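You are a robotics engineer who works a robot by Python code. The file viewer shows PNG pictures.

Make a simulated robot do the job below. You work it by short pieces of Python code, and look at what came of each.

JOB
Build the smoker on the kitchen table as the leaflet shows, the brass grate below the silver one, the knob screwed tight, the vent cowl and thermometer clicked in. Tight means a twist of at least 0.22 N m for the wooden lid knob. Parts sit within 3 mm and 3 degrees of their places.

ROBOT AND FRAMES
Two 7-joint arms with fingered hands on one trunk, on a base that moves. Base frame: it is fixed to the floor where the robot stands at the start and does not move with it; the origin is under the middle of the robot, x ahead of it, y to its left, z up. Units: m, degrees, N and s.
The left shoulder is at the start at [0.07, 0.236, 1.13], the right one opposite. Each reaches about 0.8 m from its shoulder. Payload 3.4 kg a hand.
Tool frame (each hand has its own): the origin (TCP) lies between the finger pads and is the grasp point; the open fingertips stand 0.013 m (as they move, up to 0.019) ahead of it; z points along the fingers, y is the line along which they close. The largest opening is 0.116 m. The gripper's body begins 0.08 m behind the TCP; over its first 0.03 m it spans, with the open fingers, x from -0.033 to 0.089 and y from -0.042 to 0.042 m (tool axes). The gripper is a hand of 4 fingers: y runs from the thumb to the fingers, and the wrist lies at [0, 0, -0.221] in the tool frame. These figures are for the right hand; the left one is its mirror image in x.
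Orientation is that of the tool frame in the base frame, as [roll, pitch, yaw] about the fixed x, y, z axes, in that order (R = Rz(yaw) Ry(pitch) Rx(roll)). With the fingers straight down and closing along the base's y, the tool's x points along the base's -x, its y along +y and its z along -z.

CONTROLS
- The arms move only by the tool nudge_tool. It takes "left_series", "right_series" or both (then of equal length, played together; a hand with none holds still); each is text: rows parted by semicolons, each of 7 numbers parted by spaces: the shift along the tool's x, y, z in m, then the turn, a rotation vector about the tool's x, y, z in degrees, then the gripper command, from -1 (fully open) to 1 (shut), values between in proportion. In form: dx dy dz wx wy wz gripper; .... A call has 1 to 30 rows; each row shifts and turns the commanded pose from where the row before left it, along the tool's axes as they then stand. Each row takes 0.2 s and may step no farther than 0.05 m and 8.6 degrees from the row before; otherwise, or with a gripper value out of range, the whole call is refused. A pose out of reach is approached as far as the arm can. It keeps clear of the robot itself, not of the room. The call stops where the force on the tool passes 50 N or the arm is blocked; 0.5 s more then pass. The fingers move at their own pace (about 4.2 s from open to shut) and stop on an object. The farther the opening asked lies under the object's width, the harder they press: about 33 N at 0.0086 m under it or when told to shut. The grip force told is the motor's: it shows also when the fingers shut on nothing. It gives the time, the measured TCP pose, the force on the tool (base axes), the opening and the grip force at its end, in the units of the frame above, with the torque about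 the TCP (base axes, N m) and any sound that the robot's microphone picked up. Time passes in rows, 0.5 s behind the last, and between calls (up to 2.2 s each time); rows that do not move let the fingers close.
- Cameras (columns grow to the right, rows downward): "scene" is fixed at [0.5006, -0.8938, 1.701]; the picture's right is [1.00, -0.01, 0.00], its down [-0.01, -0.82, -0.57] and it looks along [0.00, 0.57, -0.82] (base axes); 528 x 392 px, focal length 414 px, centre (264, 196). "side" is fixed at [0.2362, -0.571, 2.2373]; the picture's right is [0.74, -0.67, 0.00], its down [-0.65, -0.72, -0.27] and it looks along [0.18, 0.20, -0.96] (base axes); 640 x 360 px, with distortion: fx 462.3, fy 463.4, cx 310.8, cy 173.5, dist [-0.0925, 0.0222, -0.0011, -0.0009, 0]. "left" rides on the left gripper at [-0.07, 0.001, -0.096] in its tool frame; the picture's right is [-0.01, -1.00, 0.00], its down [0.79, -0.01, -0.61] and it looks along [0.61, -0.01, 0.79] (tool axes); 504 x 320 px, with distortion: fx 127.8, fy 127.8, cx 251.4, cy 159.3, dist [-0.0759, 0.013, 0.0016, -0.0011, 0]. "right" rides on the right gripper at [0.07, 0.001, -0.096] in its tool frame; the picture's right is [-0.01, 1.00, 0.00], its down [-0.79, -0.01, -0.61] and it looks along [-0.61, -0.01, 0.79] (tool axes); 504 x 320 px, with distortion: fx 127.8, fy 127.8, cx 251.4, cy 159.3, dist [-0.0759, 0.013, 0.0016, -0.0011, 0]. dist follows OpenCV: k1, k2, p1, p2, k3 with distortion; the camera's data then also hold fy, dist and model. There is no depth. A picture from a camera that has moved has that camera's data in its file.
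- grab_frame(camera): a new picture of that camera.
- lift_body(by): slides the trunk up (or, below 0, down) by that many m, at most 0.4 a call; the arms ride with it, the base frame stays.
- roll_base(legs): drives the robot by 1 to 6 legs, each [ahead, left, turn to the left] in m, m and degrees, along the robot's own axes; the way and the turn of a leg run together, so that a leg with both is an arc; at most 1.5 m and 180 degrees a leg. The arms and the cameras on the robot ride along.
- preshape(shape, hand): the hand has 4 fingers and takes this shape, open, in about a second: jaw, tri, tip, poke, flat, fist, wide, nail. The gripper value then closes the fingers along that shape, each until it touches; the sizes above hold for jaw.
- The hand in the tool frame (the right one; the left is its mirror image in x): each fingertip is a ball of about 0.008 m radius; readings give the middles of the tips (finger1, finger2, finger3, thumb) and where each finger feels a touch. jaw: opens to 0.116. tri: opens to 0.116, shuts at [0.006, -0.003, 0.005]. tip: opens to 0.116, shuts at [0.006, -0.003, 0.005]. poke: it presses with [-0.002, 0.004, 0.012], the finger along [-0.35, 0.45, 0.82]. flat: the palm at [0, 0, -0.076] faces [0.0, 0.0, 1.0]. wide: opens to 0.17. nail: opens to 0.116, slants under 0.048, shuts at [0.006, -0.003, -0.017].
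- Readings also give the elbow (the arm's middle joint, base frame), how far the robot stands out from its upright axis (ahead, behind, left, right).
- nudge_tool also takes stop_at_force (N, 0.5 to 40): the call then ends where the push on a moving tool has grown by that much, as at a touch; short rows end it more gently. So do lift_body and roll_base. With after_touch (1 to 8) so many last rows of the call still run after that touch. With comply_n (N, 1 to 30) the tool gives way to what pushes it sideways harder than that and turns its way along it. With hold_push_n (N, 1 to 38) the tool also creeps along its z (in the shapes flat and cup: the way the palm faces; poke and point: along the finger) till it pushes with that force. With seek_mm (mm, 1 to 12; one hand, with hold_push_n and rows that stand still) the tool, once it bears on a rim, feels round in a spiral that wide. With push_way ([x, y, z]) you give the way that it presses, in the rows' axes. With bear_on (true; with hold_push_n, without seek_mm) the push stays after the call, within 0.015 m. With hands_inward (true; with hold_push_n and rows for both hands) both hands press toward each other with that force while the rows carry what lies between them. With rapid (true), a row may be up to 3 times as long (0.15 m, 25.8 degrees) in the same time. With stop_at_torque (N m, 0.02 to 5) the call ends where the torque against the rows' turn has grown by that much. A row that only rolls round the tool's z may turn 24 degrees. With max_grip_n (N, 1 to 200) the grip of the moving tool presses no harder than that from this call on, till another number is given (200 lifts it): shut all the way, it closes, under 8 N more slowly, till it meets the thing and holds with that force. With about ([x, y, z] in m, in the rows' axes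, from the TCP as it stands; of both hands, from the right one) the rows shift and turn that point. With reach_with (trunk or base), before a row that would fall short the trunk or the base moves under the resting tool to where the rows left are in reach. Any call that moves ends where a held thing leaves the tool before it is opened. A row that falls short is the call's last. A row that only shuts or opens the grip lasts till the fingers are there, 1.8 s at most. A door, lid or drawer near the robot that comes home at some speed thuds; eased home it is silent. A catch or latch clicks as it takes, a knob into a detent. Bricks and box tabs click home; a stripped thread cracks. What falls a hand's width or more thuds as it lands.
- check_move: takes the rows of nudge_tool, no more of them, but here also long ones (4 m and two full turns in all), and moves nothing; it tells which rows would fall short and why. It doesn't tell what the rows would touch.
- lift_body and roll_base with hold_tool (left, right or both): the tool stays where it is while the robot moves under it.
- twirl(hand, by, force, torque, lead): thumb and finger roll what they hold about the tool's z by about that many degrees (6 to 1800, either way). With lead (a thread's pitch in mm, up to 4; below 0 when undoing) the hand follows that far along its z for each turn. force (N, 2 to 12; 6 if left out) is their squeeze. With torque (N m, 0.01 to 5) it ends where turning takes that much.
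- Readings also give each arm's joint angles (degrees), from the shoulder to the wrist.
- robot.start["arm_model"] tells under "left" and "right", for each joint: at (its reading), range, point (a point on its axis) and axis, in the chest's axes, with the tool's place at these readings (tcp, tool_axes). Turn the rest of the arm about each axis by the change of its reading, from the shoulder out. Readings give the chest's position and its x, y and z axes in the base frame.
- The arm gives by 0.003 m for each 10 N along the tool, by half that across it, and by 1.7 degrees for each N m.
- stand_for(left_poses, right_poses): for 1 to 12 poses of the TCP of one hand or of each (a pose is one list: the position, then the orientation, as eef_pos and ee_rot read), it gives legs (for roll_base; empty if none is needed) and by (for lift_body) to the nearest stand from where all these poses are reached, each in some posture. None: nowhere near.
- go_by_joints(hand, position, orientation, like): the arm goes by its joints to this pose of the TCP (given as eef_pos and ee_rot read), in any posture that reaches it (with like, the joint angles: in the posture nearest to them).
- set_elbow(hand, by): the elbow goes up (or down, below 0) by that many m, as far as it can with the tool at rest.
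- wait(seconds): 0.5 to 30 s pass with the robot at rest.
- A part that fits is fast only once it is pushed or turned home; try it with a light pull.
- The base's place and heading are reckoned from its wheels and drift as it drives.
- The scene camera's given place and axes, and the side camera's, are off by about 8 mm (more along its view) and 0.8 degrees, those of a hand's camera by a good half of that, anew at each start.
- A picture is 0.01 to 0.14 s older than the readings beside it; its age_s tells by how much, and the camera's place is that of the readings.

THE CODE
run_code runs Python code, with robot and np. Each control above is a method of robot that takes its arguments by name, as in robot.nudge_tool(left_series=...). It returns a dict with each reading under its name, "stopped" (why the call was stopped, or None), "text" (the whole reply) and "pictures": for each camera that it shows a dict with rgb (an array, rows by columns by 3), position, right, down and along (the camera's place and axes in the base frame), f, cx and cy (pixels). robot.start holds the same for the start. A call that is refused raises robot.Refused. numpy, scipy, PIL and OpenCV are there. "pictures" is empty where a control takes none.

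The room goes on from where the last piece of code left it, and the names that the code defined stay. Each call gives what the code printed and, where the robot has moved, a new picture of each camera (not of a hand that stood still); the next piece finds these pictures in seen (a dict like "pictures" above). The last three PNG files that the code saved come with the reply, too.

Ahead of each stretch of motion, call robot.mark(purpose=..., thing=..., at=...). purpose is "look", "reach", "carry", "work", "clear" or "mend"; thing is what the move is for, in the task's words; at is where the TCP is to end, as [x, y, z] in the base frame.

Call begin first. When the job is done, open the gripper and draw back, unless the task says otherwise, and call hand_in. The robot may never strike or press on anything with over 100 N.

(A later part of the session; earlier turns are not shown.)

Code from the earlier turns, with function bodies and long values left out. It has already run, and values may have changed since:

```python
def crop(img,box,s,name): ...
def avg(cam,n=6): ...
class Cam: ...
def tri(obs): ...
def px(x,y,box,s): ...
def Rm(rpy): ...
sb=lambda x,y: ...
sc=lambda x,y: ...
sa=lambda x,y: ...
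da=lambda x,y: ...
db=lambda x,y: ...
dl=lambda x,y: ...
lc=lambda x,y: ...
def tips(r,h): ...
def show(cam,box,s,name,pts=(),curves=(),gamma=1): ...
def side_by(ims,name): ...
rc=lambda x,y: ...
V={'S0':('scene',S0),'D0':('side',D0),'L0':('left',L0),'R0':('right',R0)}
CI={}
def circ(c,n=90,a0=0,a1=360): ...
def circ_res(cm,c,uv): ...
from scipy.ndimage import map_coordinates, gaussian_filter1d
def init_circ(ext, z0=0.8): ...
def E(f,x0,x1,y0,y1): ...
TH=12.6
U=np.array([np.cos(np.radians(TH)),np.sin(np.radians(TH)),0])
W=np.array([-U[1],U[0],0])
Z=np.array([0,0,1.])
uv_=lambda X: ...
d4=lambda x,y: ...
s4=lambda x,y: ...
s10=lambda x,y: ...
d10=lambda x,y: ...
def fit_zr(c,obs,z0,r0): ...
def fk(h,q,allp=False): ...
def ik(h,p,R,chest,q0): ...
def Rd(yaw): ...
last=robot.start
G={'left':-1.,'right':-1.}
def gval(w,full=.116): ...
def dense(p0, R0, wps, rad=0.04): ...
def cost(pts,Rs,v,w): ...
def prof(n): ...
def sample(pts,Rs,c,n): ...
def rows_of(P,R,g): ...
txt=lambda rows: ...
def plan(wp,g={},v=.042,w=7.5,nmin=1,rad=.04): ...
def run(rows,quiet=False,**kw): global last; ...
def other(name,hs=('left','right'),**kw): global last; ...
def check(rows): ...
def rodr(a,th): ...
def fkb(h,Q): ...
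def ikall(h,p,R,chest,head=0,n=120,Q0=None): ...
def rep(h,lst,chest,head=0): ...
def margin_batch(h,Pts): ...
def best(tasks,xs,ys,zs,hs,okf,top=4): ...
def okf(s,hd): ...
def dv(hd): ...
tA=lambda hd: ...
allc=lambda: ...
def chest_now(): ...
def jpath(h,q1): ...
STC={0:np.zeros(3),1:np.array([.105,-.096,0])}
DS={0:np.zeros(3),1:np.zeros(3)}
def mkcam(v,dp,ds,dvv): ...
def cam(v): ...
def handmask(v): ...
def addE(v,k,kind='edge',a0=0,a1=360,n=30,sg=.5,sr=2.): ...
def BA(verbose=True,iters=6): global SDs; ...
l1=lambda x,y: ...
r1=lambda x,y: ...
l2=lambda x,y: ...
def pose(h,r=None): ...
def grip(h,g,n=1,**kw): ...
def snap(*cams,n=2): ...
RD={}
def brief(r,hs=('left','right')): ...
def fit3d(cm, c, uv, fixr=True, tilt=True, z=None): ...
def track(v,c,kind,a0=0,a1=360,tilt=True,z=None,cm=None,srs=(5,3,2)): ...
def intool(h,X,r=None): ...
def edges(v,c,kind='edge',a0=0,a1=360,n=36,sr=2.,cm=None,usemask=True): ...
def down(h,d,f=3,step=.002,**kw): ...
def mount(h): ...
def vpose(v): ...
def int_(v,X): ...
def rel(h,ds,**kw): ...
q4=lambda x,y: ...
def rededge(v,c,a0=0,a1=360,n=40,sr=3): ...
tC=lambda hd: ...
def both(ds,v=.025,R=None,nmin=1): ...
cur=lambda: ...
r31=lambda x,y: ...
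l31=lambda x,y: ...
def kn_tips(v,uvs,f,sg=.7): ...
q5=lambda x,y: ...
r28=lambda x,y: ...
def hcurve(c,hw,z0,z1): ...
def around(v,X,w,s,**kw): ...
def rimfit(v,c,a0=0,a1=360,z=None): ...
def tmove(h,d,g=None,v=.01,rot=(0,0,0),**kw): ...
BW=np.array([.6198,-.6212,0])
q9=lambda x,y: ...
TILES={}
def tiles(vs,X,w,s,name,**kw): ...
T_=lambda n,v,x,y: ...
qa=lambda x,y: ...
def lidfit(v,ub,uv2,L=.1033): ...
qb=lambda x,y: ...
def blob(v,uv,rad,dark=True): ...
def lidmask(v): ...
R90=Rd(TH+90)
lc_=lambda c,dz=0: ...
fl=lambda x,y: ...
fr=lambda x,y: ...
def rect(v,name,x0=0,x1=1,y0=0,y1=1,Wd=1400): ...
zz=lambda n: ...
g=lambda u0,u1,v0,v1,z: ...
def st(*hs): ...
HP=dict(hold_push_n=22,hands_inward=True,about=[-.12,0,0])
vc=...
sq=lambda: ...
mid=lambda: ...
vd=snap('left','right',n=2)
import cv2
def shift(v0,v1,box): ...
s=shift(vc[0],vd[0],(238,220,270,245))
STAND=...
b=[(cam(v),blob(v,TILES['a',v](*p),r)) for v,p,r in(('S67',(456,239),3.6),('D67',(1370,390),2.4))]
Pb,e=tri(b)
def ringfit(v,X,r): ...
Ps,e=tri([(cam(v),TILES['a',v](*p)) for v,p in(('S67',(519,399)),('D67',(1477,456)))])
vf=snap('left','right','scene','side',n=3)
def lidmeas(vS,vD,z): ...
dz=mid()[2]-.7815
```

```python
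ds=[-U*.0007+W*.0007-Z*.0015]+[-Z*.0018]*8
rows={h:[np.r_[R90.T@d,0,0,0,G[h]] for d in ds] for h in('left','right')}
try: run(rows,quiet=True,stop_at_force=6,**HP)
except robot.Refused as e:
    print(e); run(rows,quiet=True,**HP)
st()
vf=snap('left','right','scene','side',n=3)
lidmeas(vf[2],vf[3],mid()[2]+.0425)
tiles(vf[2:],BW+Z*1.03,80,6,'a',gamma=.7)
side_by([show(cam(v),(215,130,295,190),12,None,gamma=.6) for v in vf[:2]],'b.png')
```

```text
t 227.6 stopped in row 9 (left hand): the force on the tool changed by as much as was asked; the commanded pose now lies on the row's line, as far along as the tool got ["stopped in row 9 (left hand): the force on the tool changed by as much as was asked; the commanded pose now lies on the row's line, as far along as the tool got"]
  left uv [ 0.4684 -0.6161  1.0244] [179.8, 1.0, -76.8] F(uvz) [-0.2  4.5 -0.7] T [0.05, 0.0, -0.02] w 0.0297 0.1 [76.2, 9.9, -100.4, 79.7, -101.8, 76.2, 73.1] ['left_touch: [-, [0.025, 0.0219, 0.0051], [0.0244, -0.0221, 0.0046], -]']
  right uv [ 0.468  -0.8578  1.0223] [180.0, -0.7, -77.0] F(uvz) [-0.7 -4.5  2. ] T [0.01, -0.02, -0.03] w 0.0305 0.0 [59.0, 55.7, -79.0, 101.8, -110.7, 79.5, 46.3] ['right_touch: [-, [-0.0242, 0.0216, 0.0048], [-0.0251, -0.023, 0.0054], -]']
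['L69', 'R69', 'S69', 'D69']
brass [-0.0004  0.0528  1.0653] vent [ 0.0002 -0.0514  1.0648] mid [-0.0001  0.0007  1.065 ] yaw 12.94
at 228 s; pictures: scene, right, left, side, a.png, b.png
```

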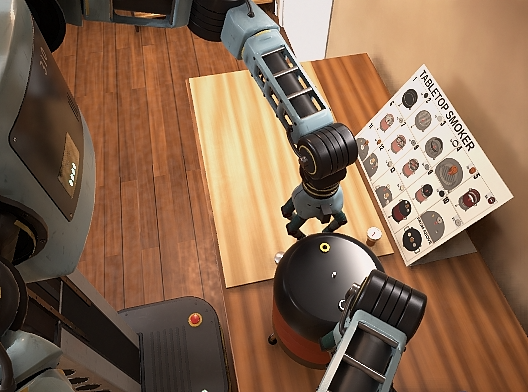

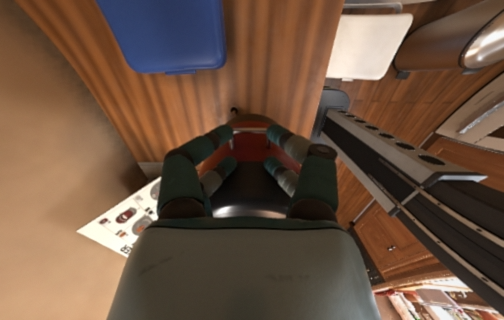

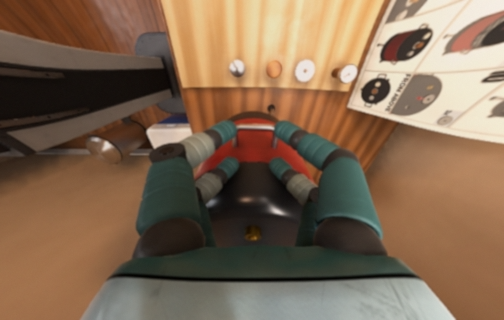

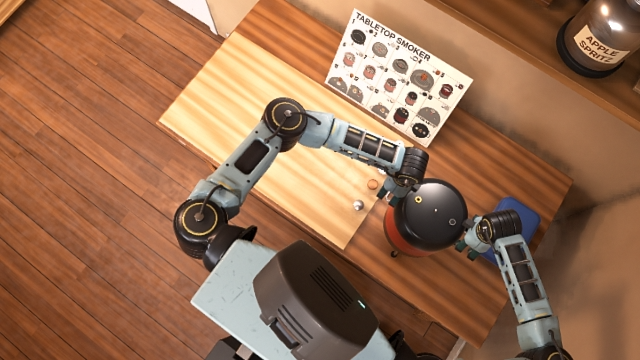

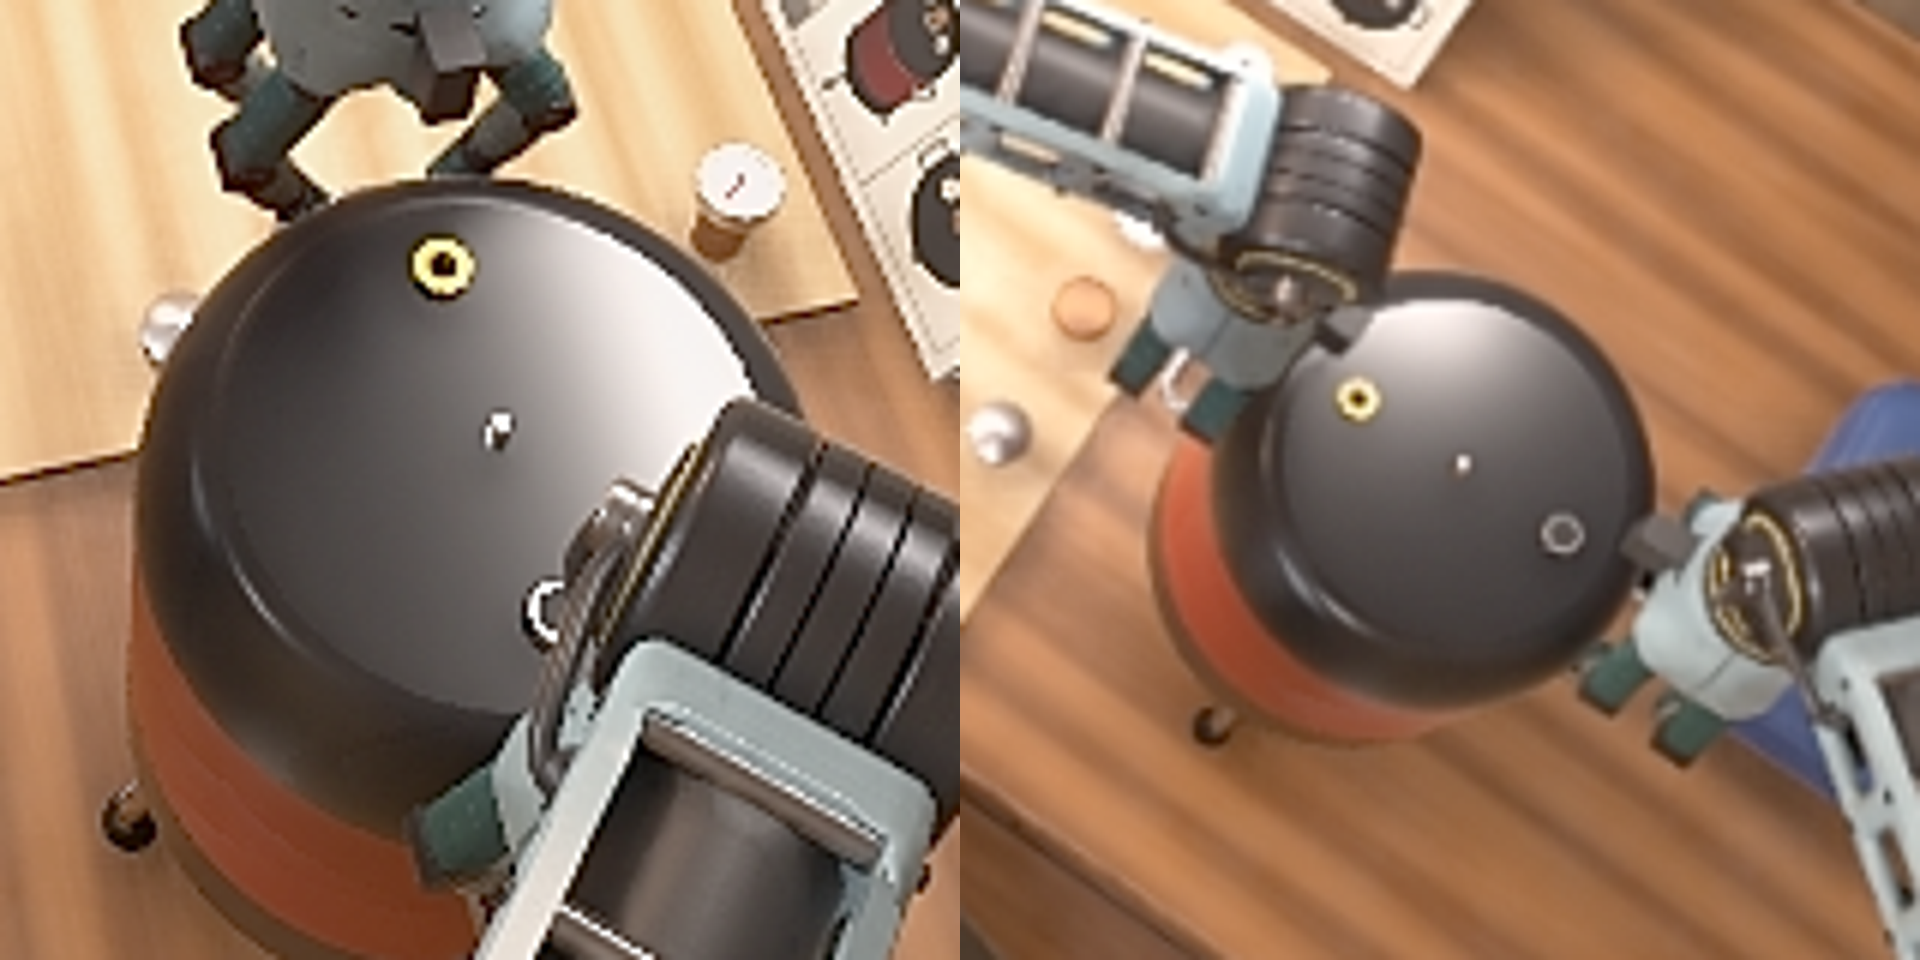

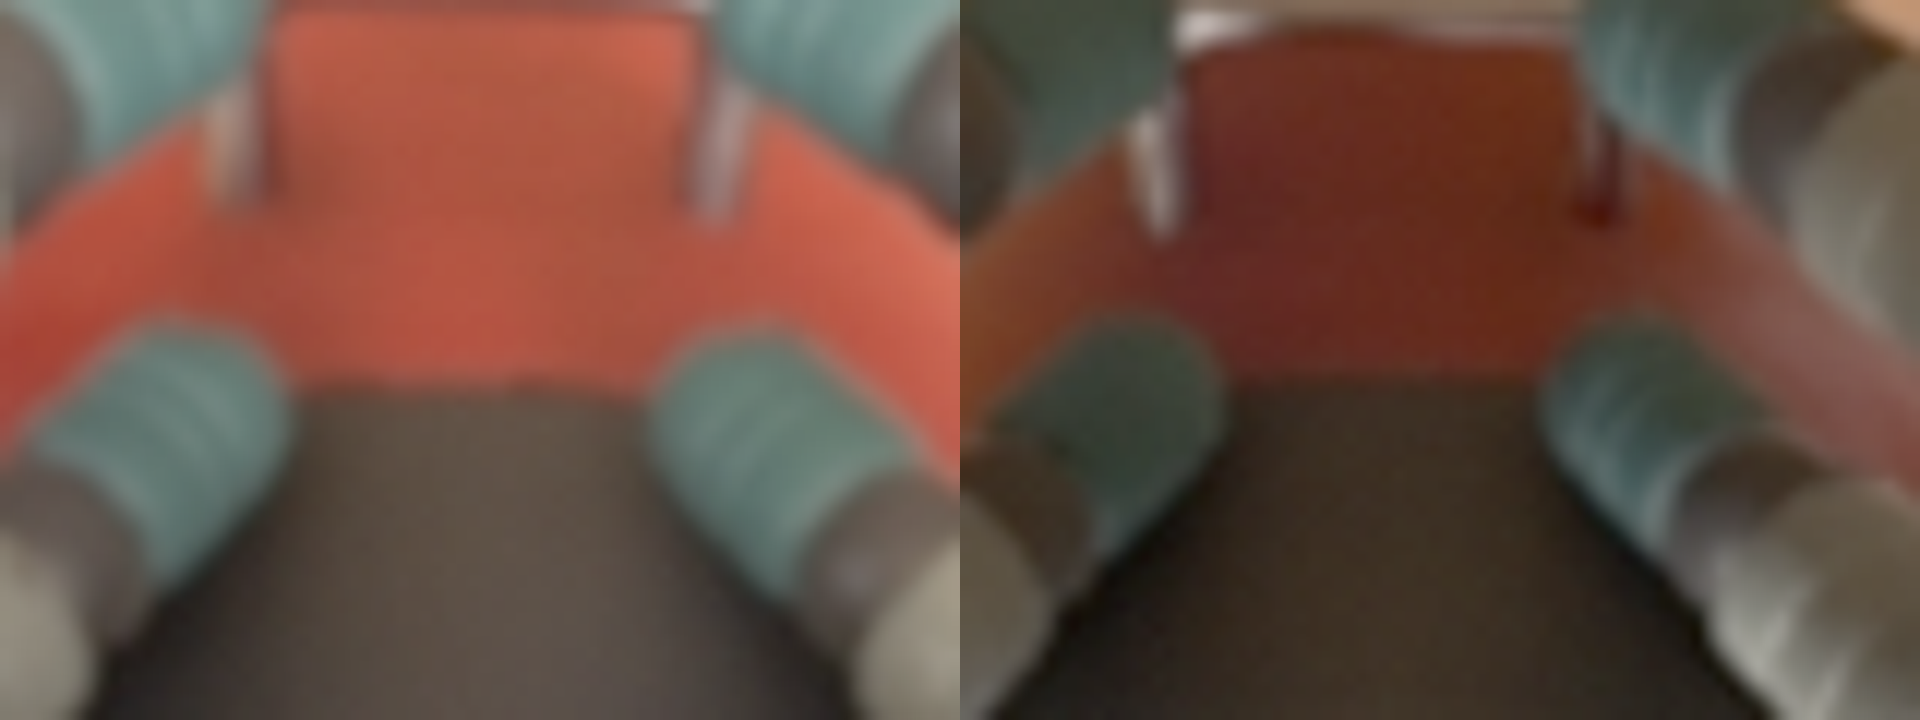

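```python
def tcirc(v,h,z,r,n=40):
    st0=RD[v]; p=np.array(st0[h+'_eef_pos']); R=Rm(st0[h+'_ee_rot']); a=np.linspace(0,2*np.pi,n,endpoint=False)
    return p+np.c_[r*np.cos(a),r*np.sin(a),np.full(n,z)]@R.T
ims=[]
for v in('S69','D69'):
    p=np.array(RD[v]['left_eef_pos'])+Z*.18
    ims.append(around(v,p,60,8,curves=[tcirc(v,'left',-.221,.05),tcirc(v,'left',-.221,.001,3)],gamma=.7))
side_by(ims,'a.png')
side_by([show(cam('L69'),(220,50,370,95),12,None)],'b.png')
side_by([show(cam('R61'),(160,60,290,100),14,None)],'c.png')
```

```text
at 228 s; pictures: a.png, b.png, c.png
```

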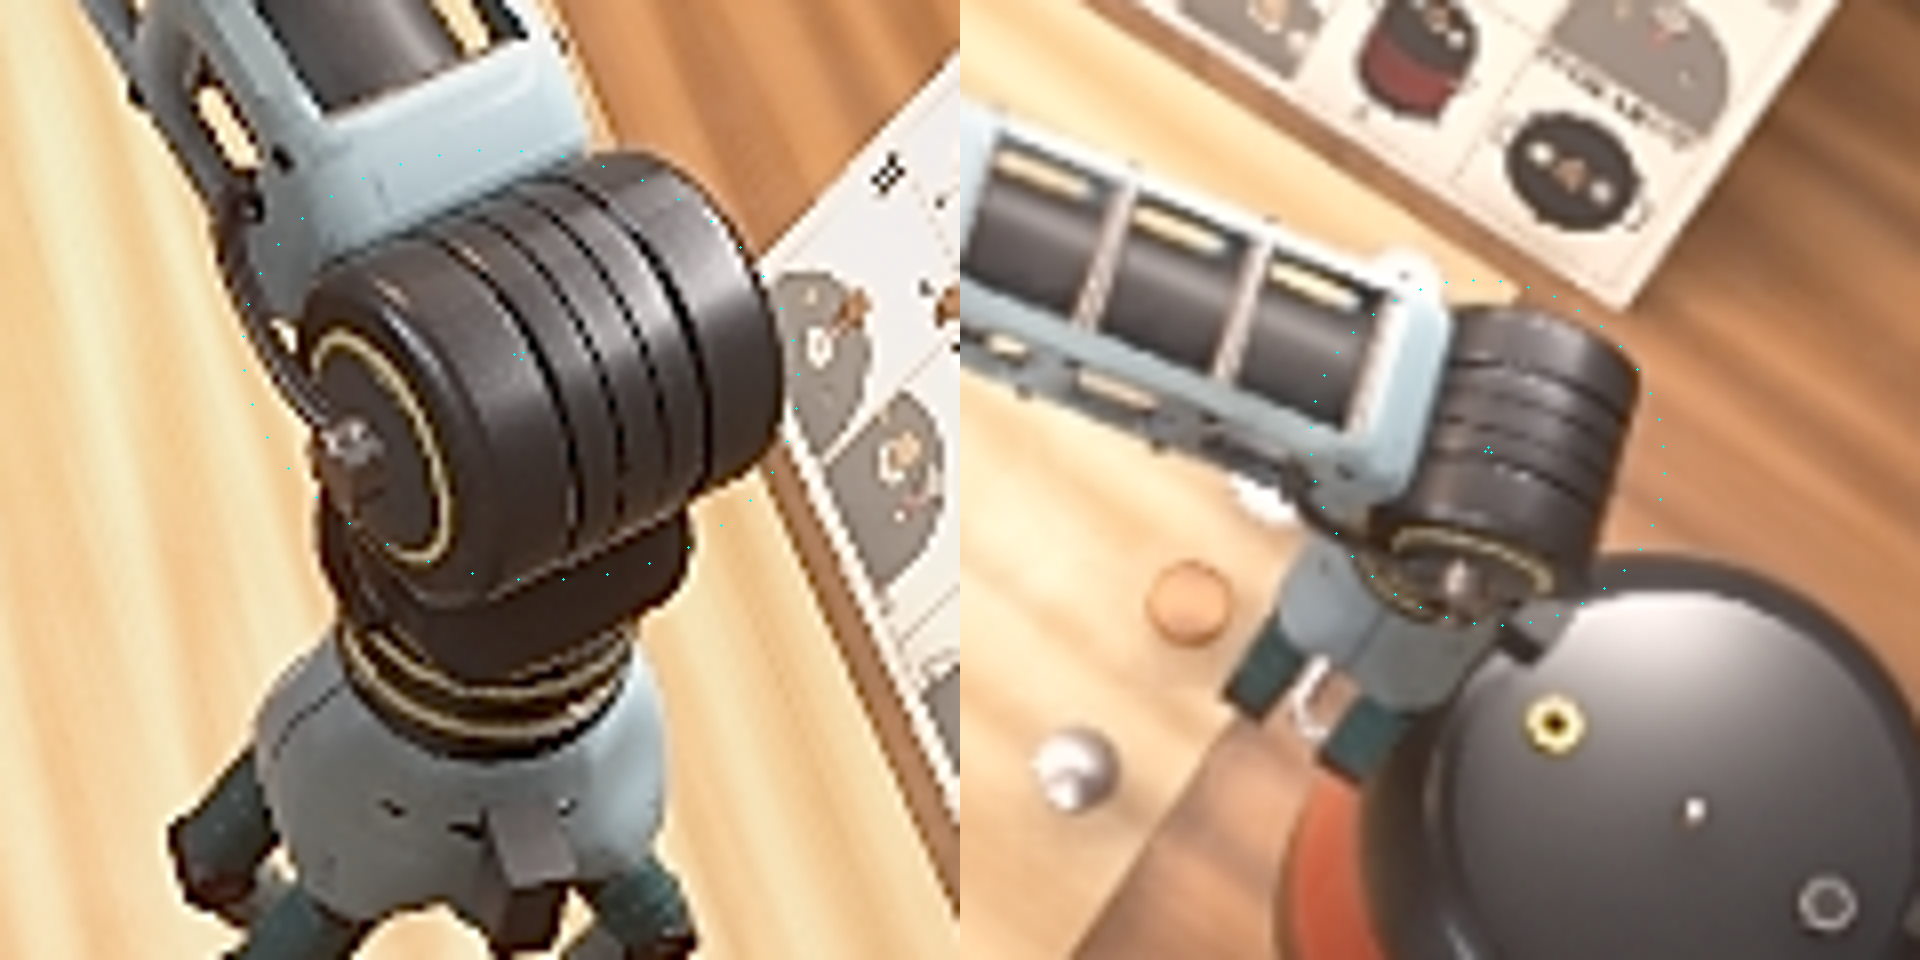

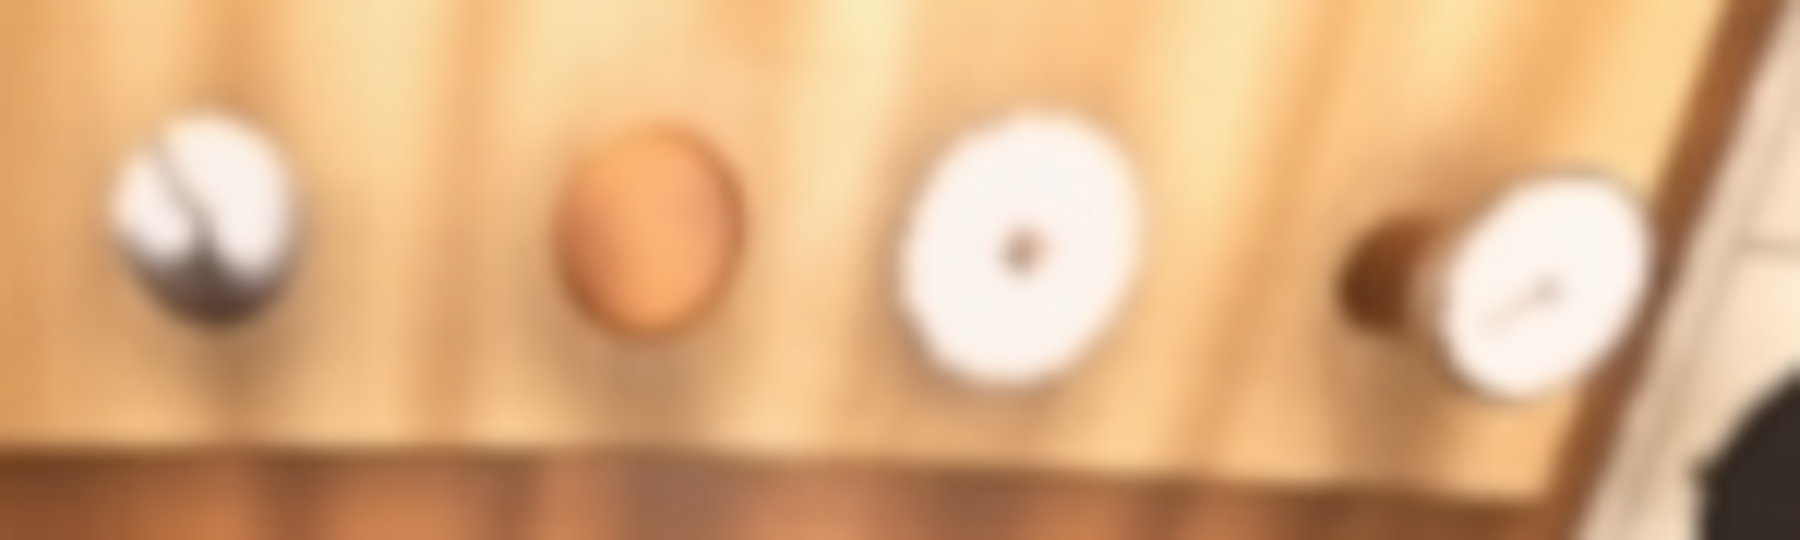

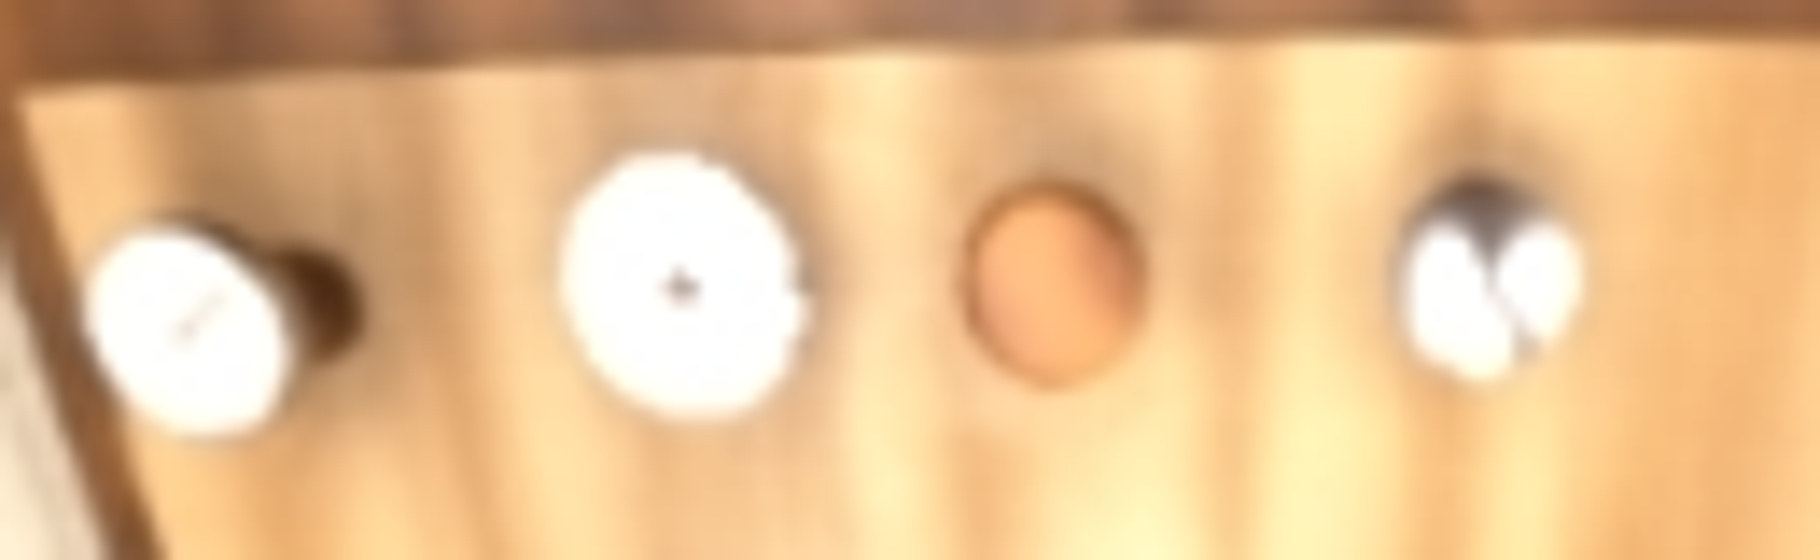

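```python
P_cowl,P_knob,P_disc,P_th=[np.array(p) for p in((.5436,-.4531,0),(.621,-.434,0),(.6947,-.4199,0),(.7717,-.4028,0))]
L=[('disc',P_disc+Z*.776,TH+20),('knob',P_knob+Z*.787,TH+90),('cowl',P_cowl+Z*.777,TH+90),('therm',P_th+Z*.81,TH+90),('cowl up',P_cowl+Z*1.11,TH+90),('stud',BW+Z*1.08,TH+90),('vent',BW-W*.052+Z*1.08,TH+90),('vent up',BW-W*.052+Z*1.12,TH+90),('brass up',BW+W*.052+Z*1.14,TH+90)]
for u,v,dh,z in[(.11,-.606,0,1.27),(.10,-.57,-15,1.28),(.09,-.56,-22,1.29)]:
    print(u,v,dh,z); rep('left',L,U*(u+.002)+W*v+Z*z,TH+dh)
print(last['chest position'])
rect('R61','a.png',.38,1,.4,1); rect('R65','b.png',0,.62,.62,1); rect('S62','c.png',0,1,.4,1,1800)
```

```text
0.11 -0.606 0 1.27
disc       | m 34 [  54   11  -86   61 -121   71  -16] ez 1.11 | none
knob       | m 40 [  65   19 -107   85 -114   64   76] ez 1.15 | none
cowl       | m 38 [  59   23 -108   99 -126   68   88] ez 1.13 | none
therm      | m 18 [ 65  -5 -96  27 -99  67  36] ez 1.15 | none
cowl up    | m 20 [ 99  30 -86 124 -78  92  94] ez 1.31 | none
stud       | m 14 [ 97  -9 -91  82 -83  89  91] ez 1.30 | none
vent       | m  2 [ 97 -21 -91  66 -83  90  87] ez 1.30 | none
vent up    | m  2 [102 -21 -89  64 -78  92  86] ez 1.32 | none
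brass up   | m 25 [113   2 -95  92 -67  85  88] ez 1.38 | none
0.1 -0.57 -15 1.28
disc       | m 49 [  60   26  -98   73 -112   63   -1] ez 1.15 | none
knob       | m 40 [  53   33  -94   93 -124   69   82] ez 1.13 | none
cowl       | m 35 [  60   31 -112  104 -127   64  102] ez 1.15 | none
therm      | m 42 [  61   19  -88   53 -108   68   52] ez 1.15 | none
cowl up    | m 13 [ 93  41 -82 131 -82  96 106] ez 1.30 | m  5 [-54 142  67 131 -67  73 100] ez 1.41
stud       | m 27 [ 97   4 -93  89 -83  88  99] ez 1.31 | none
vent       | m 16 [ 91  -7 -88  73 -89  92  96] ez 1.29 | none
vent up    | m 15 [102  -8 -92  72 -78  90  94] ez 1.33 | none
brass up   | m 33 [ 115   14 -101   99  -66   82   97] ez 1.39 | none
0.09 -0.56 -22 1.29
disc       | m 49 [  54   34  -92   76 -115   63    1] ez 1.15 | none
knob       | m 39 [  51   40  -93   95 -125   67   85] ez 1.14 | none
cowl       | m 34 [  60   36 -113  105 -129   61  106] ez 1.16 | none
therm      | m 48 [  58   28  -84   58 -110   67   55] ez 1.16 | none
cowl up    | m  9 [ 95  49 -86 135 -82  93 108] ez 1.31 | m  9 [-48 137  59 135 -68  70 102] ez 1.43
stud       | m 34 [ 103   11 -102   93  -78   80  102] ez 1.35 | none
vent       | m 24 [ 93   1 -92  78 -86  89  99] ez 1.30 | none
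vent up    | m 24 [101   1 -93  77 -79  89  98] ez 1.34 | none
brass up   | m 35 [ 116   21 -105  104  -67   80  100] ez 1.40 | none
[0.1499, -0.5884, 1.3996]
at 228 s; pictures: a.png, b.png, c.png
```

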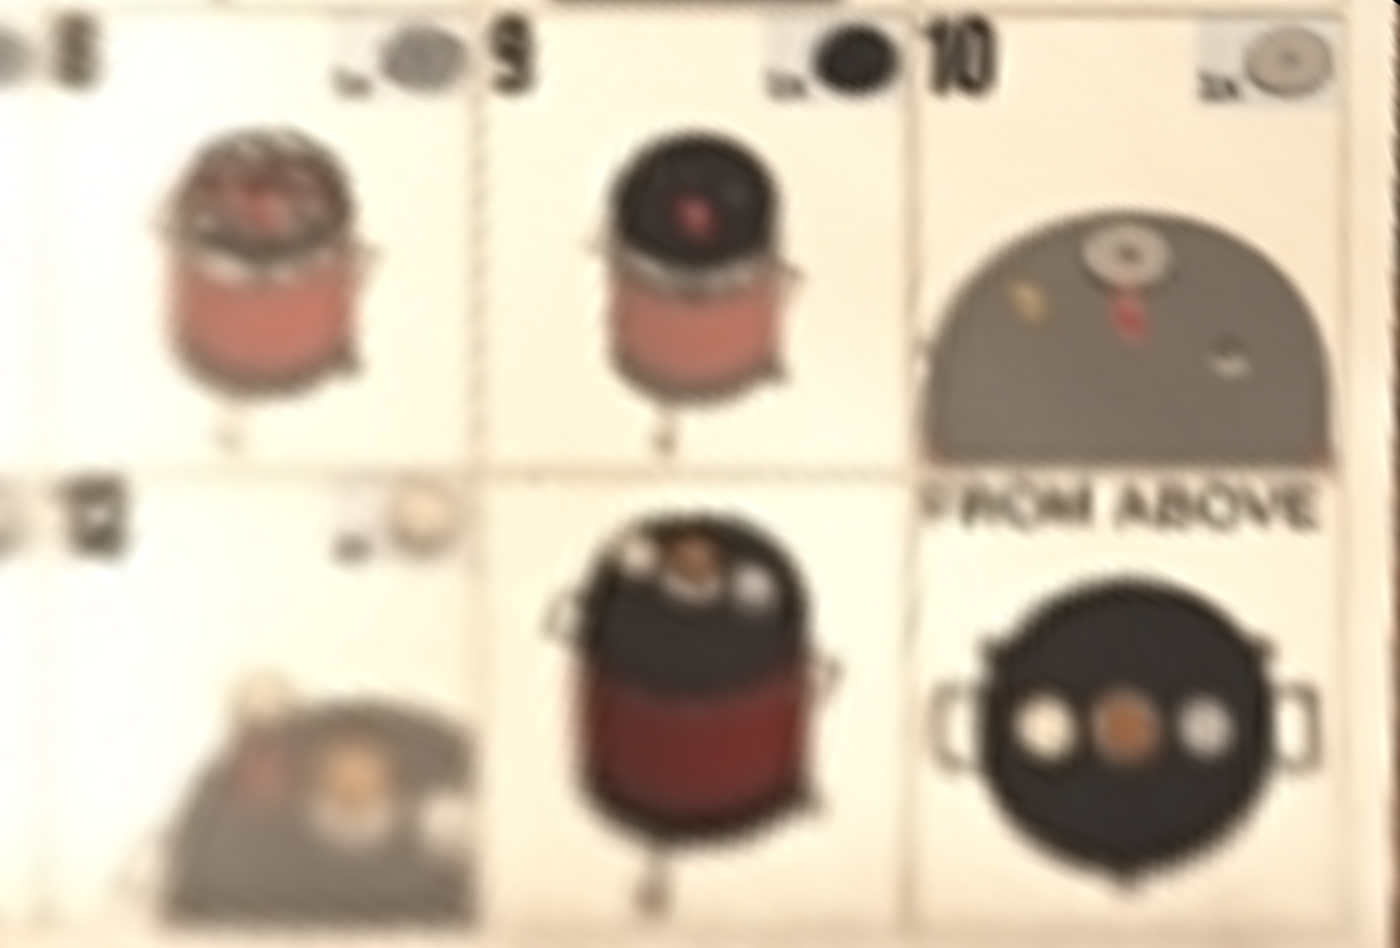

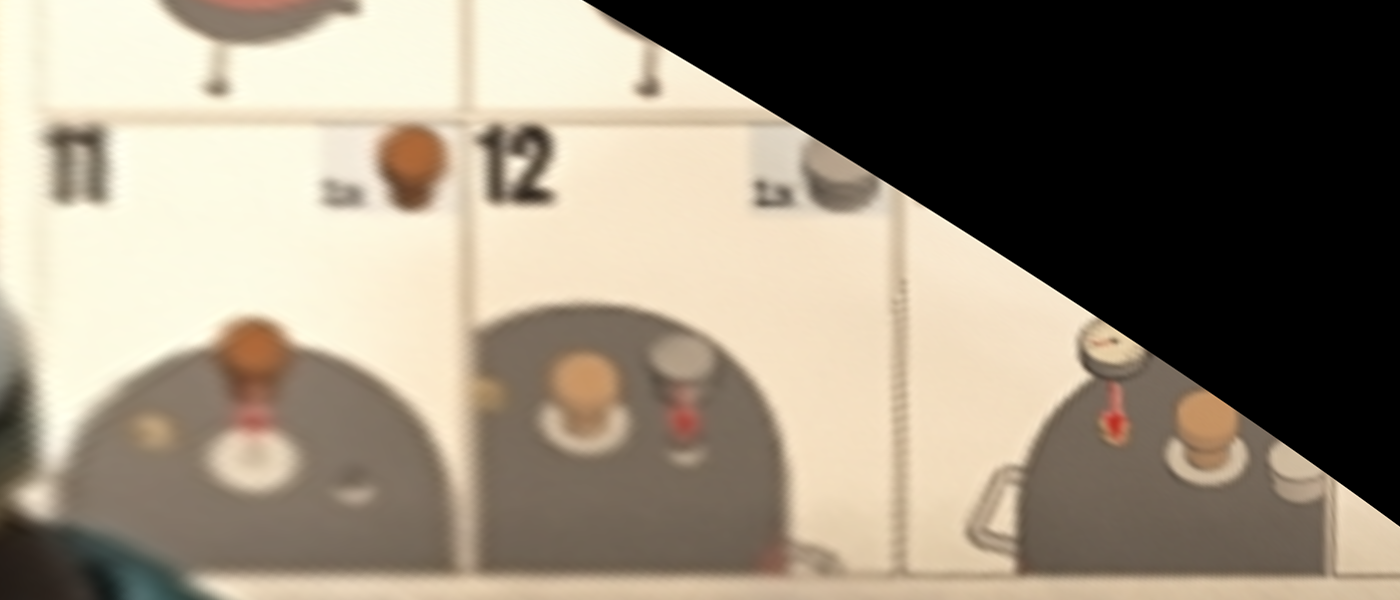

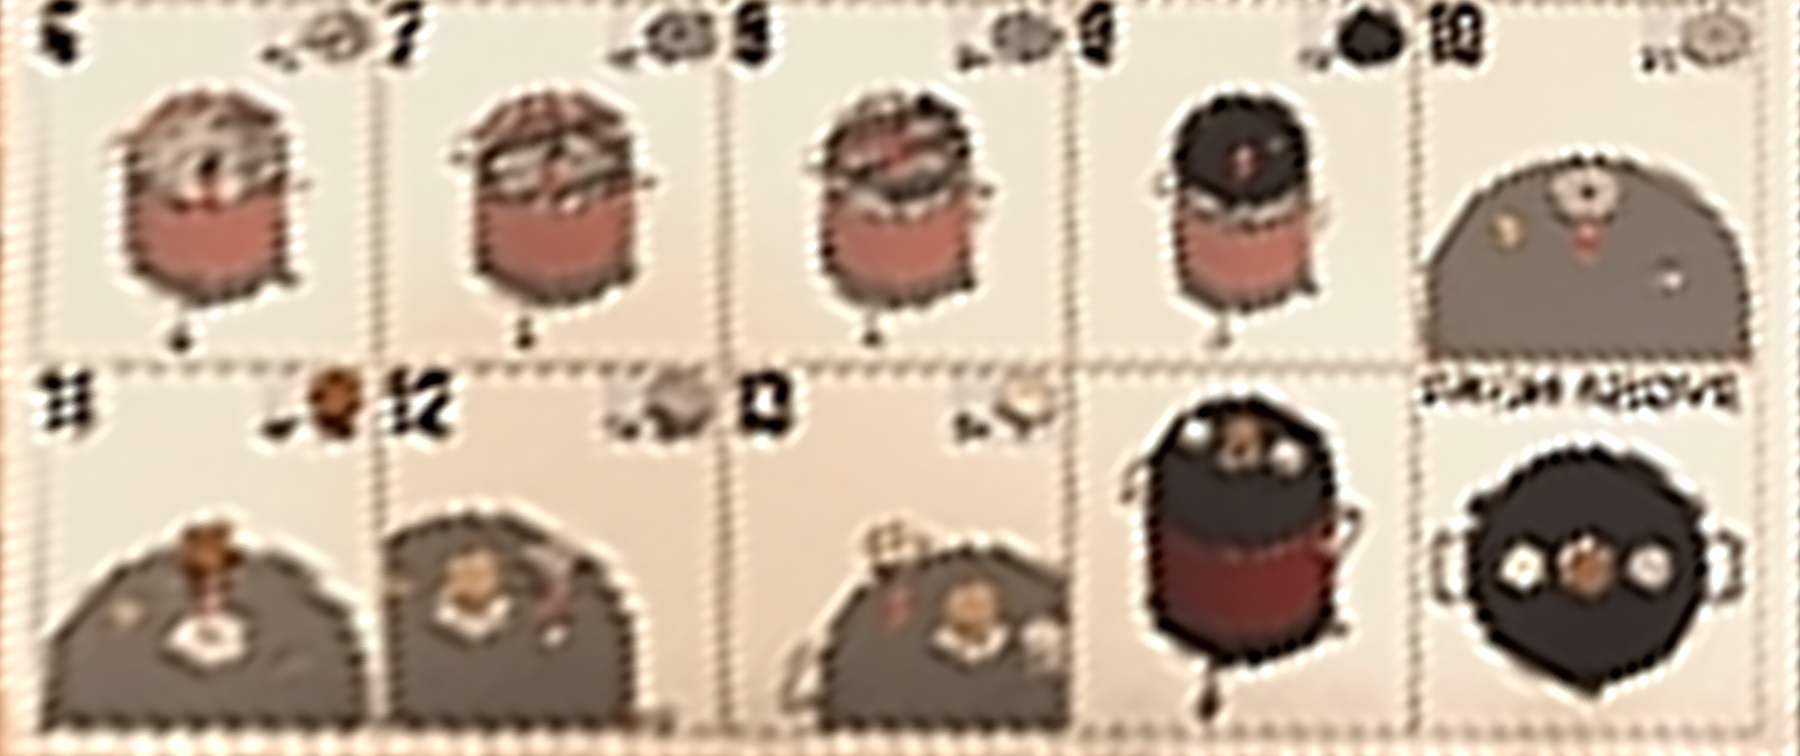

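```python
T=lambda u,v,z:U*u+W*v+Z*z
pl,pr=pose('left')[0],pose('right')[0]
robot.mark(purpose='clear',thing='lid',at=list(map(float,T(.545,-.555,1.03))))
rows=plan({'left':[(pl+W*.04+Z*.005,R90,.015),(T(.545,-.555,1.03),Rd(TH+25))],'right':[(pr-W*.06+Z*.02,R90)]},{'left':gval(.046)},v=.03)
for i in range(2): rows['left'][i][6]=G['left']
check(rows); run(rows,quiet=True); st()
vg=snap('scene','side','left',n=3); LB,LV=lidmeas(vg[0],vg[1],1.065)
if not last['stopped']:
    robot.mark(purpose='reach',thing='shield disc',at=list(map(float,P_disc+Z*.776)))
    b=last['robot x, y, heading']; d=T(.095,-.58,0)[:2]-b[:2]; dh=TH-13-b[2]; hd=np.radians(b[2]+dh/2)
    leg=[float(d[0]*np.cos(hd)+d[1]*np.sin(hd)),float(-d[0]*np.sin(hd)+d[1]*np.cos(hd)),float(dh)]; print(leg)
    other('roll_base',hs=(),legs=[leg],hold_tool='left')
    prev=STAND; STAND+=1; STC[STAND]=np.r_[last['robot x, y, heading'][:2],0]; DS[STAND]=DS[prev].copy(); print(uv_(STC[STAND]),last['robot x, y, heading'],last['chest position']); st()
tiles(vg[:2],BW+Z*1.0,80,6,'a',gamma=.7)
```

```text
13 rows: every row is in reach
left fingertips at the last pose, as now bent (base frame): [[0.654, -0.395, 1.025], [0.623, -0.418, 1.024], [0.652, -0.454, 1.026], [0.682, -0.431, 1.025]]
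right fingertips at the last pose, as now bent (base frame): [[0.64, -0.817, 1.038], [0.632, -0.779, 1.038], [0.676, -0.77, 1.038], [0.684, -0.807, 1.039]]
t 230.8 None []
  left uv [ 0.5447 -0.5574  1.0305] [-180.0, -0.3, -142.5] F(uvz) [-0.3  0.2  0.1] T [-0.03, -0.01, -0.01] w 0.0456 0.1 [78.3, 13.3, -100.0, 66.8, -95.7, 73.8, -9.8] []
  right uv [ 0.4701 -0.9172  1.0422] [-179.8, 0.1, -77.5] F(uvz) [-0.9  0.1 -0.5] T [-0.02, -0.05, -0.01] w 0.0312 0.2 [59.2, 64.5, -76.3, 101.9, -105.9, 78.5, 37.7] []
['S70', 'D70', 'L70']
brass [-0.0001  0.0533  1.0644] vent [ 0.0001 -0.051   1.0649] mid [0.     0.0011 1.0646] yaw 12.69
[0.07861728829492434, 0.03504134140373378, -13.3]
t 233.3 stopped: None {}
[ 0.0998 -0.5762  0.    ] [0.2231, -0.5406, 0.0] [0.2274, -0.5447, 1.3994]
t 233.3 None []
  left uv [ 0.5464 -0.5518  1.0298] [-179.7, 0.3, -141.9] F(uvz) [ 0.1  0.1 -0.6] T [0.0, -0.01, 0.01] w 0.0456 0.0 [79.2, 38.3, -103.7, 104.3, -104.2, 72.3, 17.6] []
  right uv [ 0.4734 -0.9842  1.0413] [-179.7, 0.1, -90.3] F(uvz) [0.2 0.2 0.5] T [-0.02, -0.01, 0.01] w 0.0312 0.1 [59.2, 64.4, -76.4, 101.9, -105.9, 78.5, 37.7] []
at 233 s; pictures: scene, right, left, side, a.png
```

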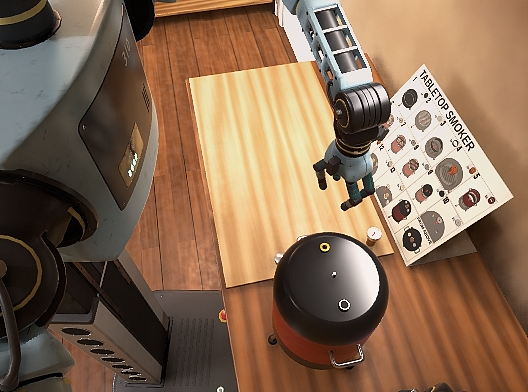

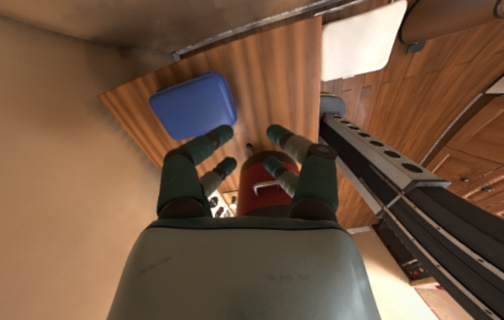

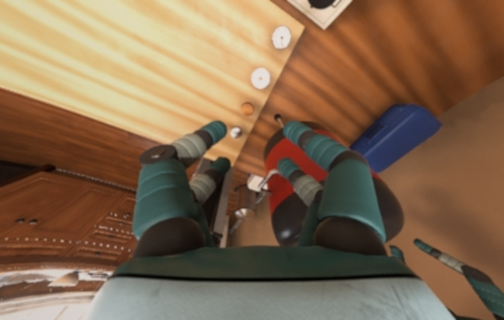

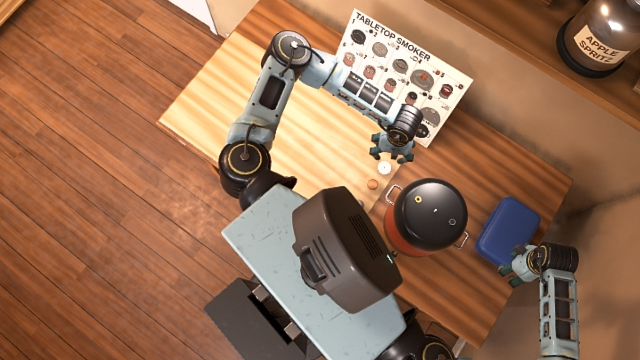

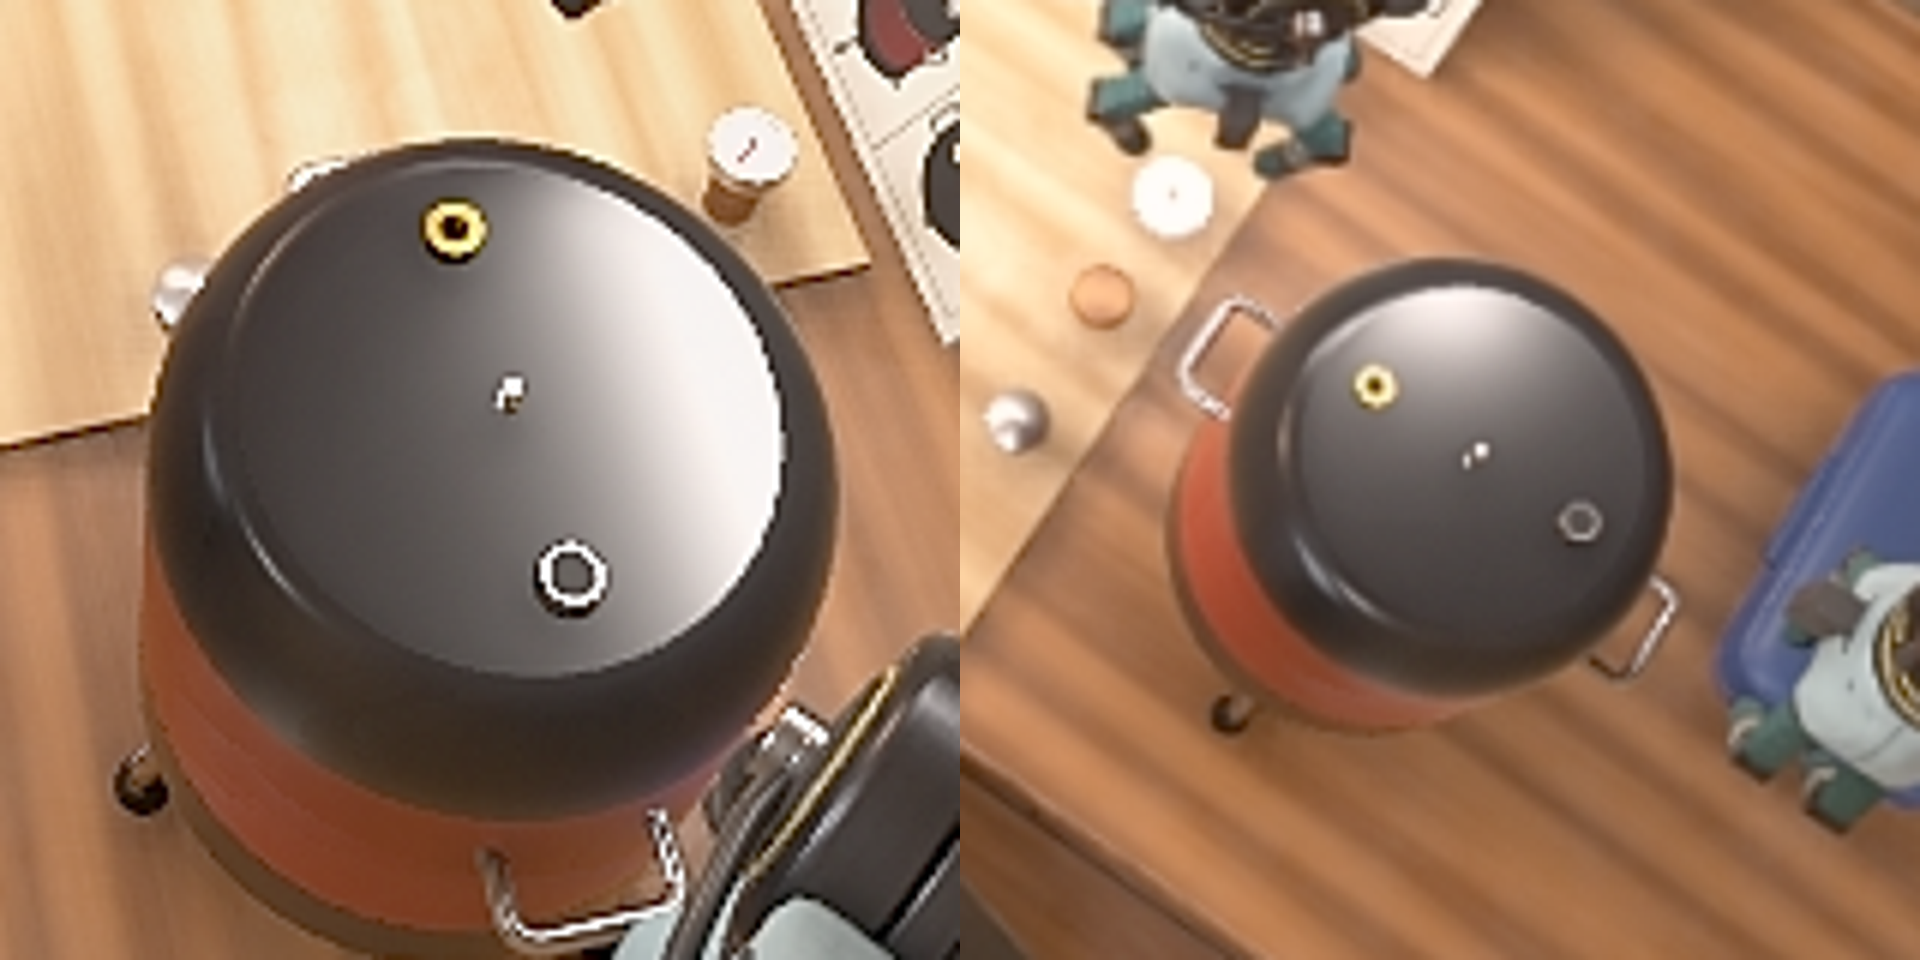

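```python
v1=snap('left',n=3)
other('lift_body',hs=(),by=-.12); v2=snap('left',n=3)
rows=plan({'left':[(P_disc+Z*.85,Rd(TH+20)),(P_disc+Z*.825,Rd(TH+20))]},v=.03); run(rows,quiet=True); st('left')
v3=snap('left','scene','side',n=3)
print({k:CI[k] for k in('cowl_c','knob_top','disc_top','therm_top')})
cs=[circ(CI[k],24) for k in('cowl_c','knob_top','disc_top','therm_top')]
side_by([show(cam(v),(200,0,320,220),5,None,curves=cs) for v in(v1[0],v2[0],v3[0])],'a.png')
show(cam(v3[0]),(190,80,320,200),10,'b.png')
```

```text
['L71']
t 235.3 stopped: None {}
['L72']
t 237.0 None []
  left uv [ 0.5859 -0.5608  0.8258] [179.9, -0.1, -147.1] F(uvz) [ 0.2 -1.2 -0.1] T [0.0, -0.02, 0.03] w 0.0457 0.0 [70.6, 28.3, -105.6, 81.9, -105.2, 63.7, 2.5] []
['L73', 'S73', 'D73']
{'cowl_c': array([ 0.5445, -0.4536,  0.7795,  0.0165]), 'knob_top': array([ 0.6221, -0.4323,  0.7882,  0.0164]), 'disc_top': array([ 0.6949, -0.4198,  0.7712,  0.0223]), 'therm_top': array([ 0.7726, -0.4017,  0.8098,  0.0168])}
at 237 s; pictures: scene, right, left, side, a.png, b.png
```

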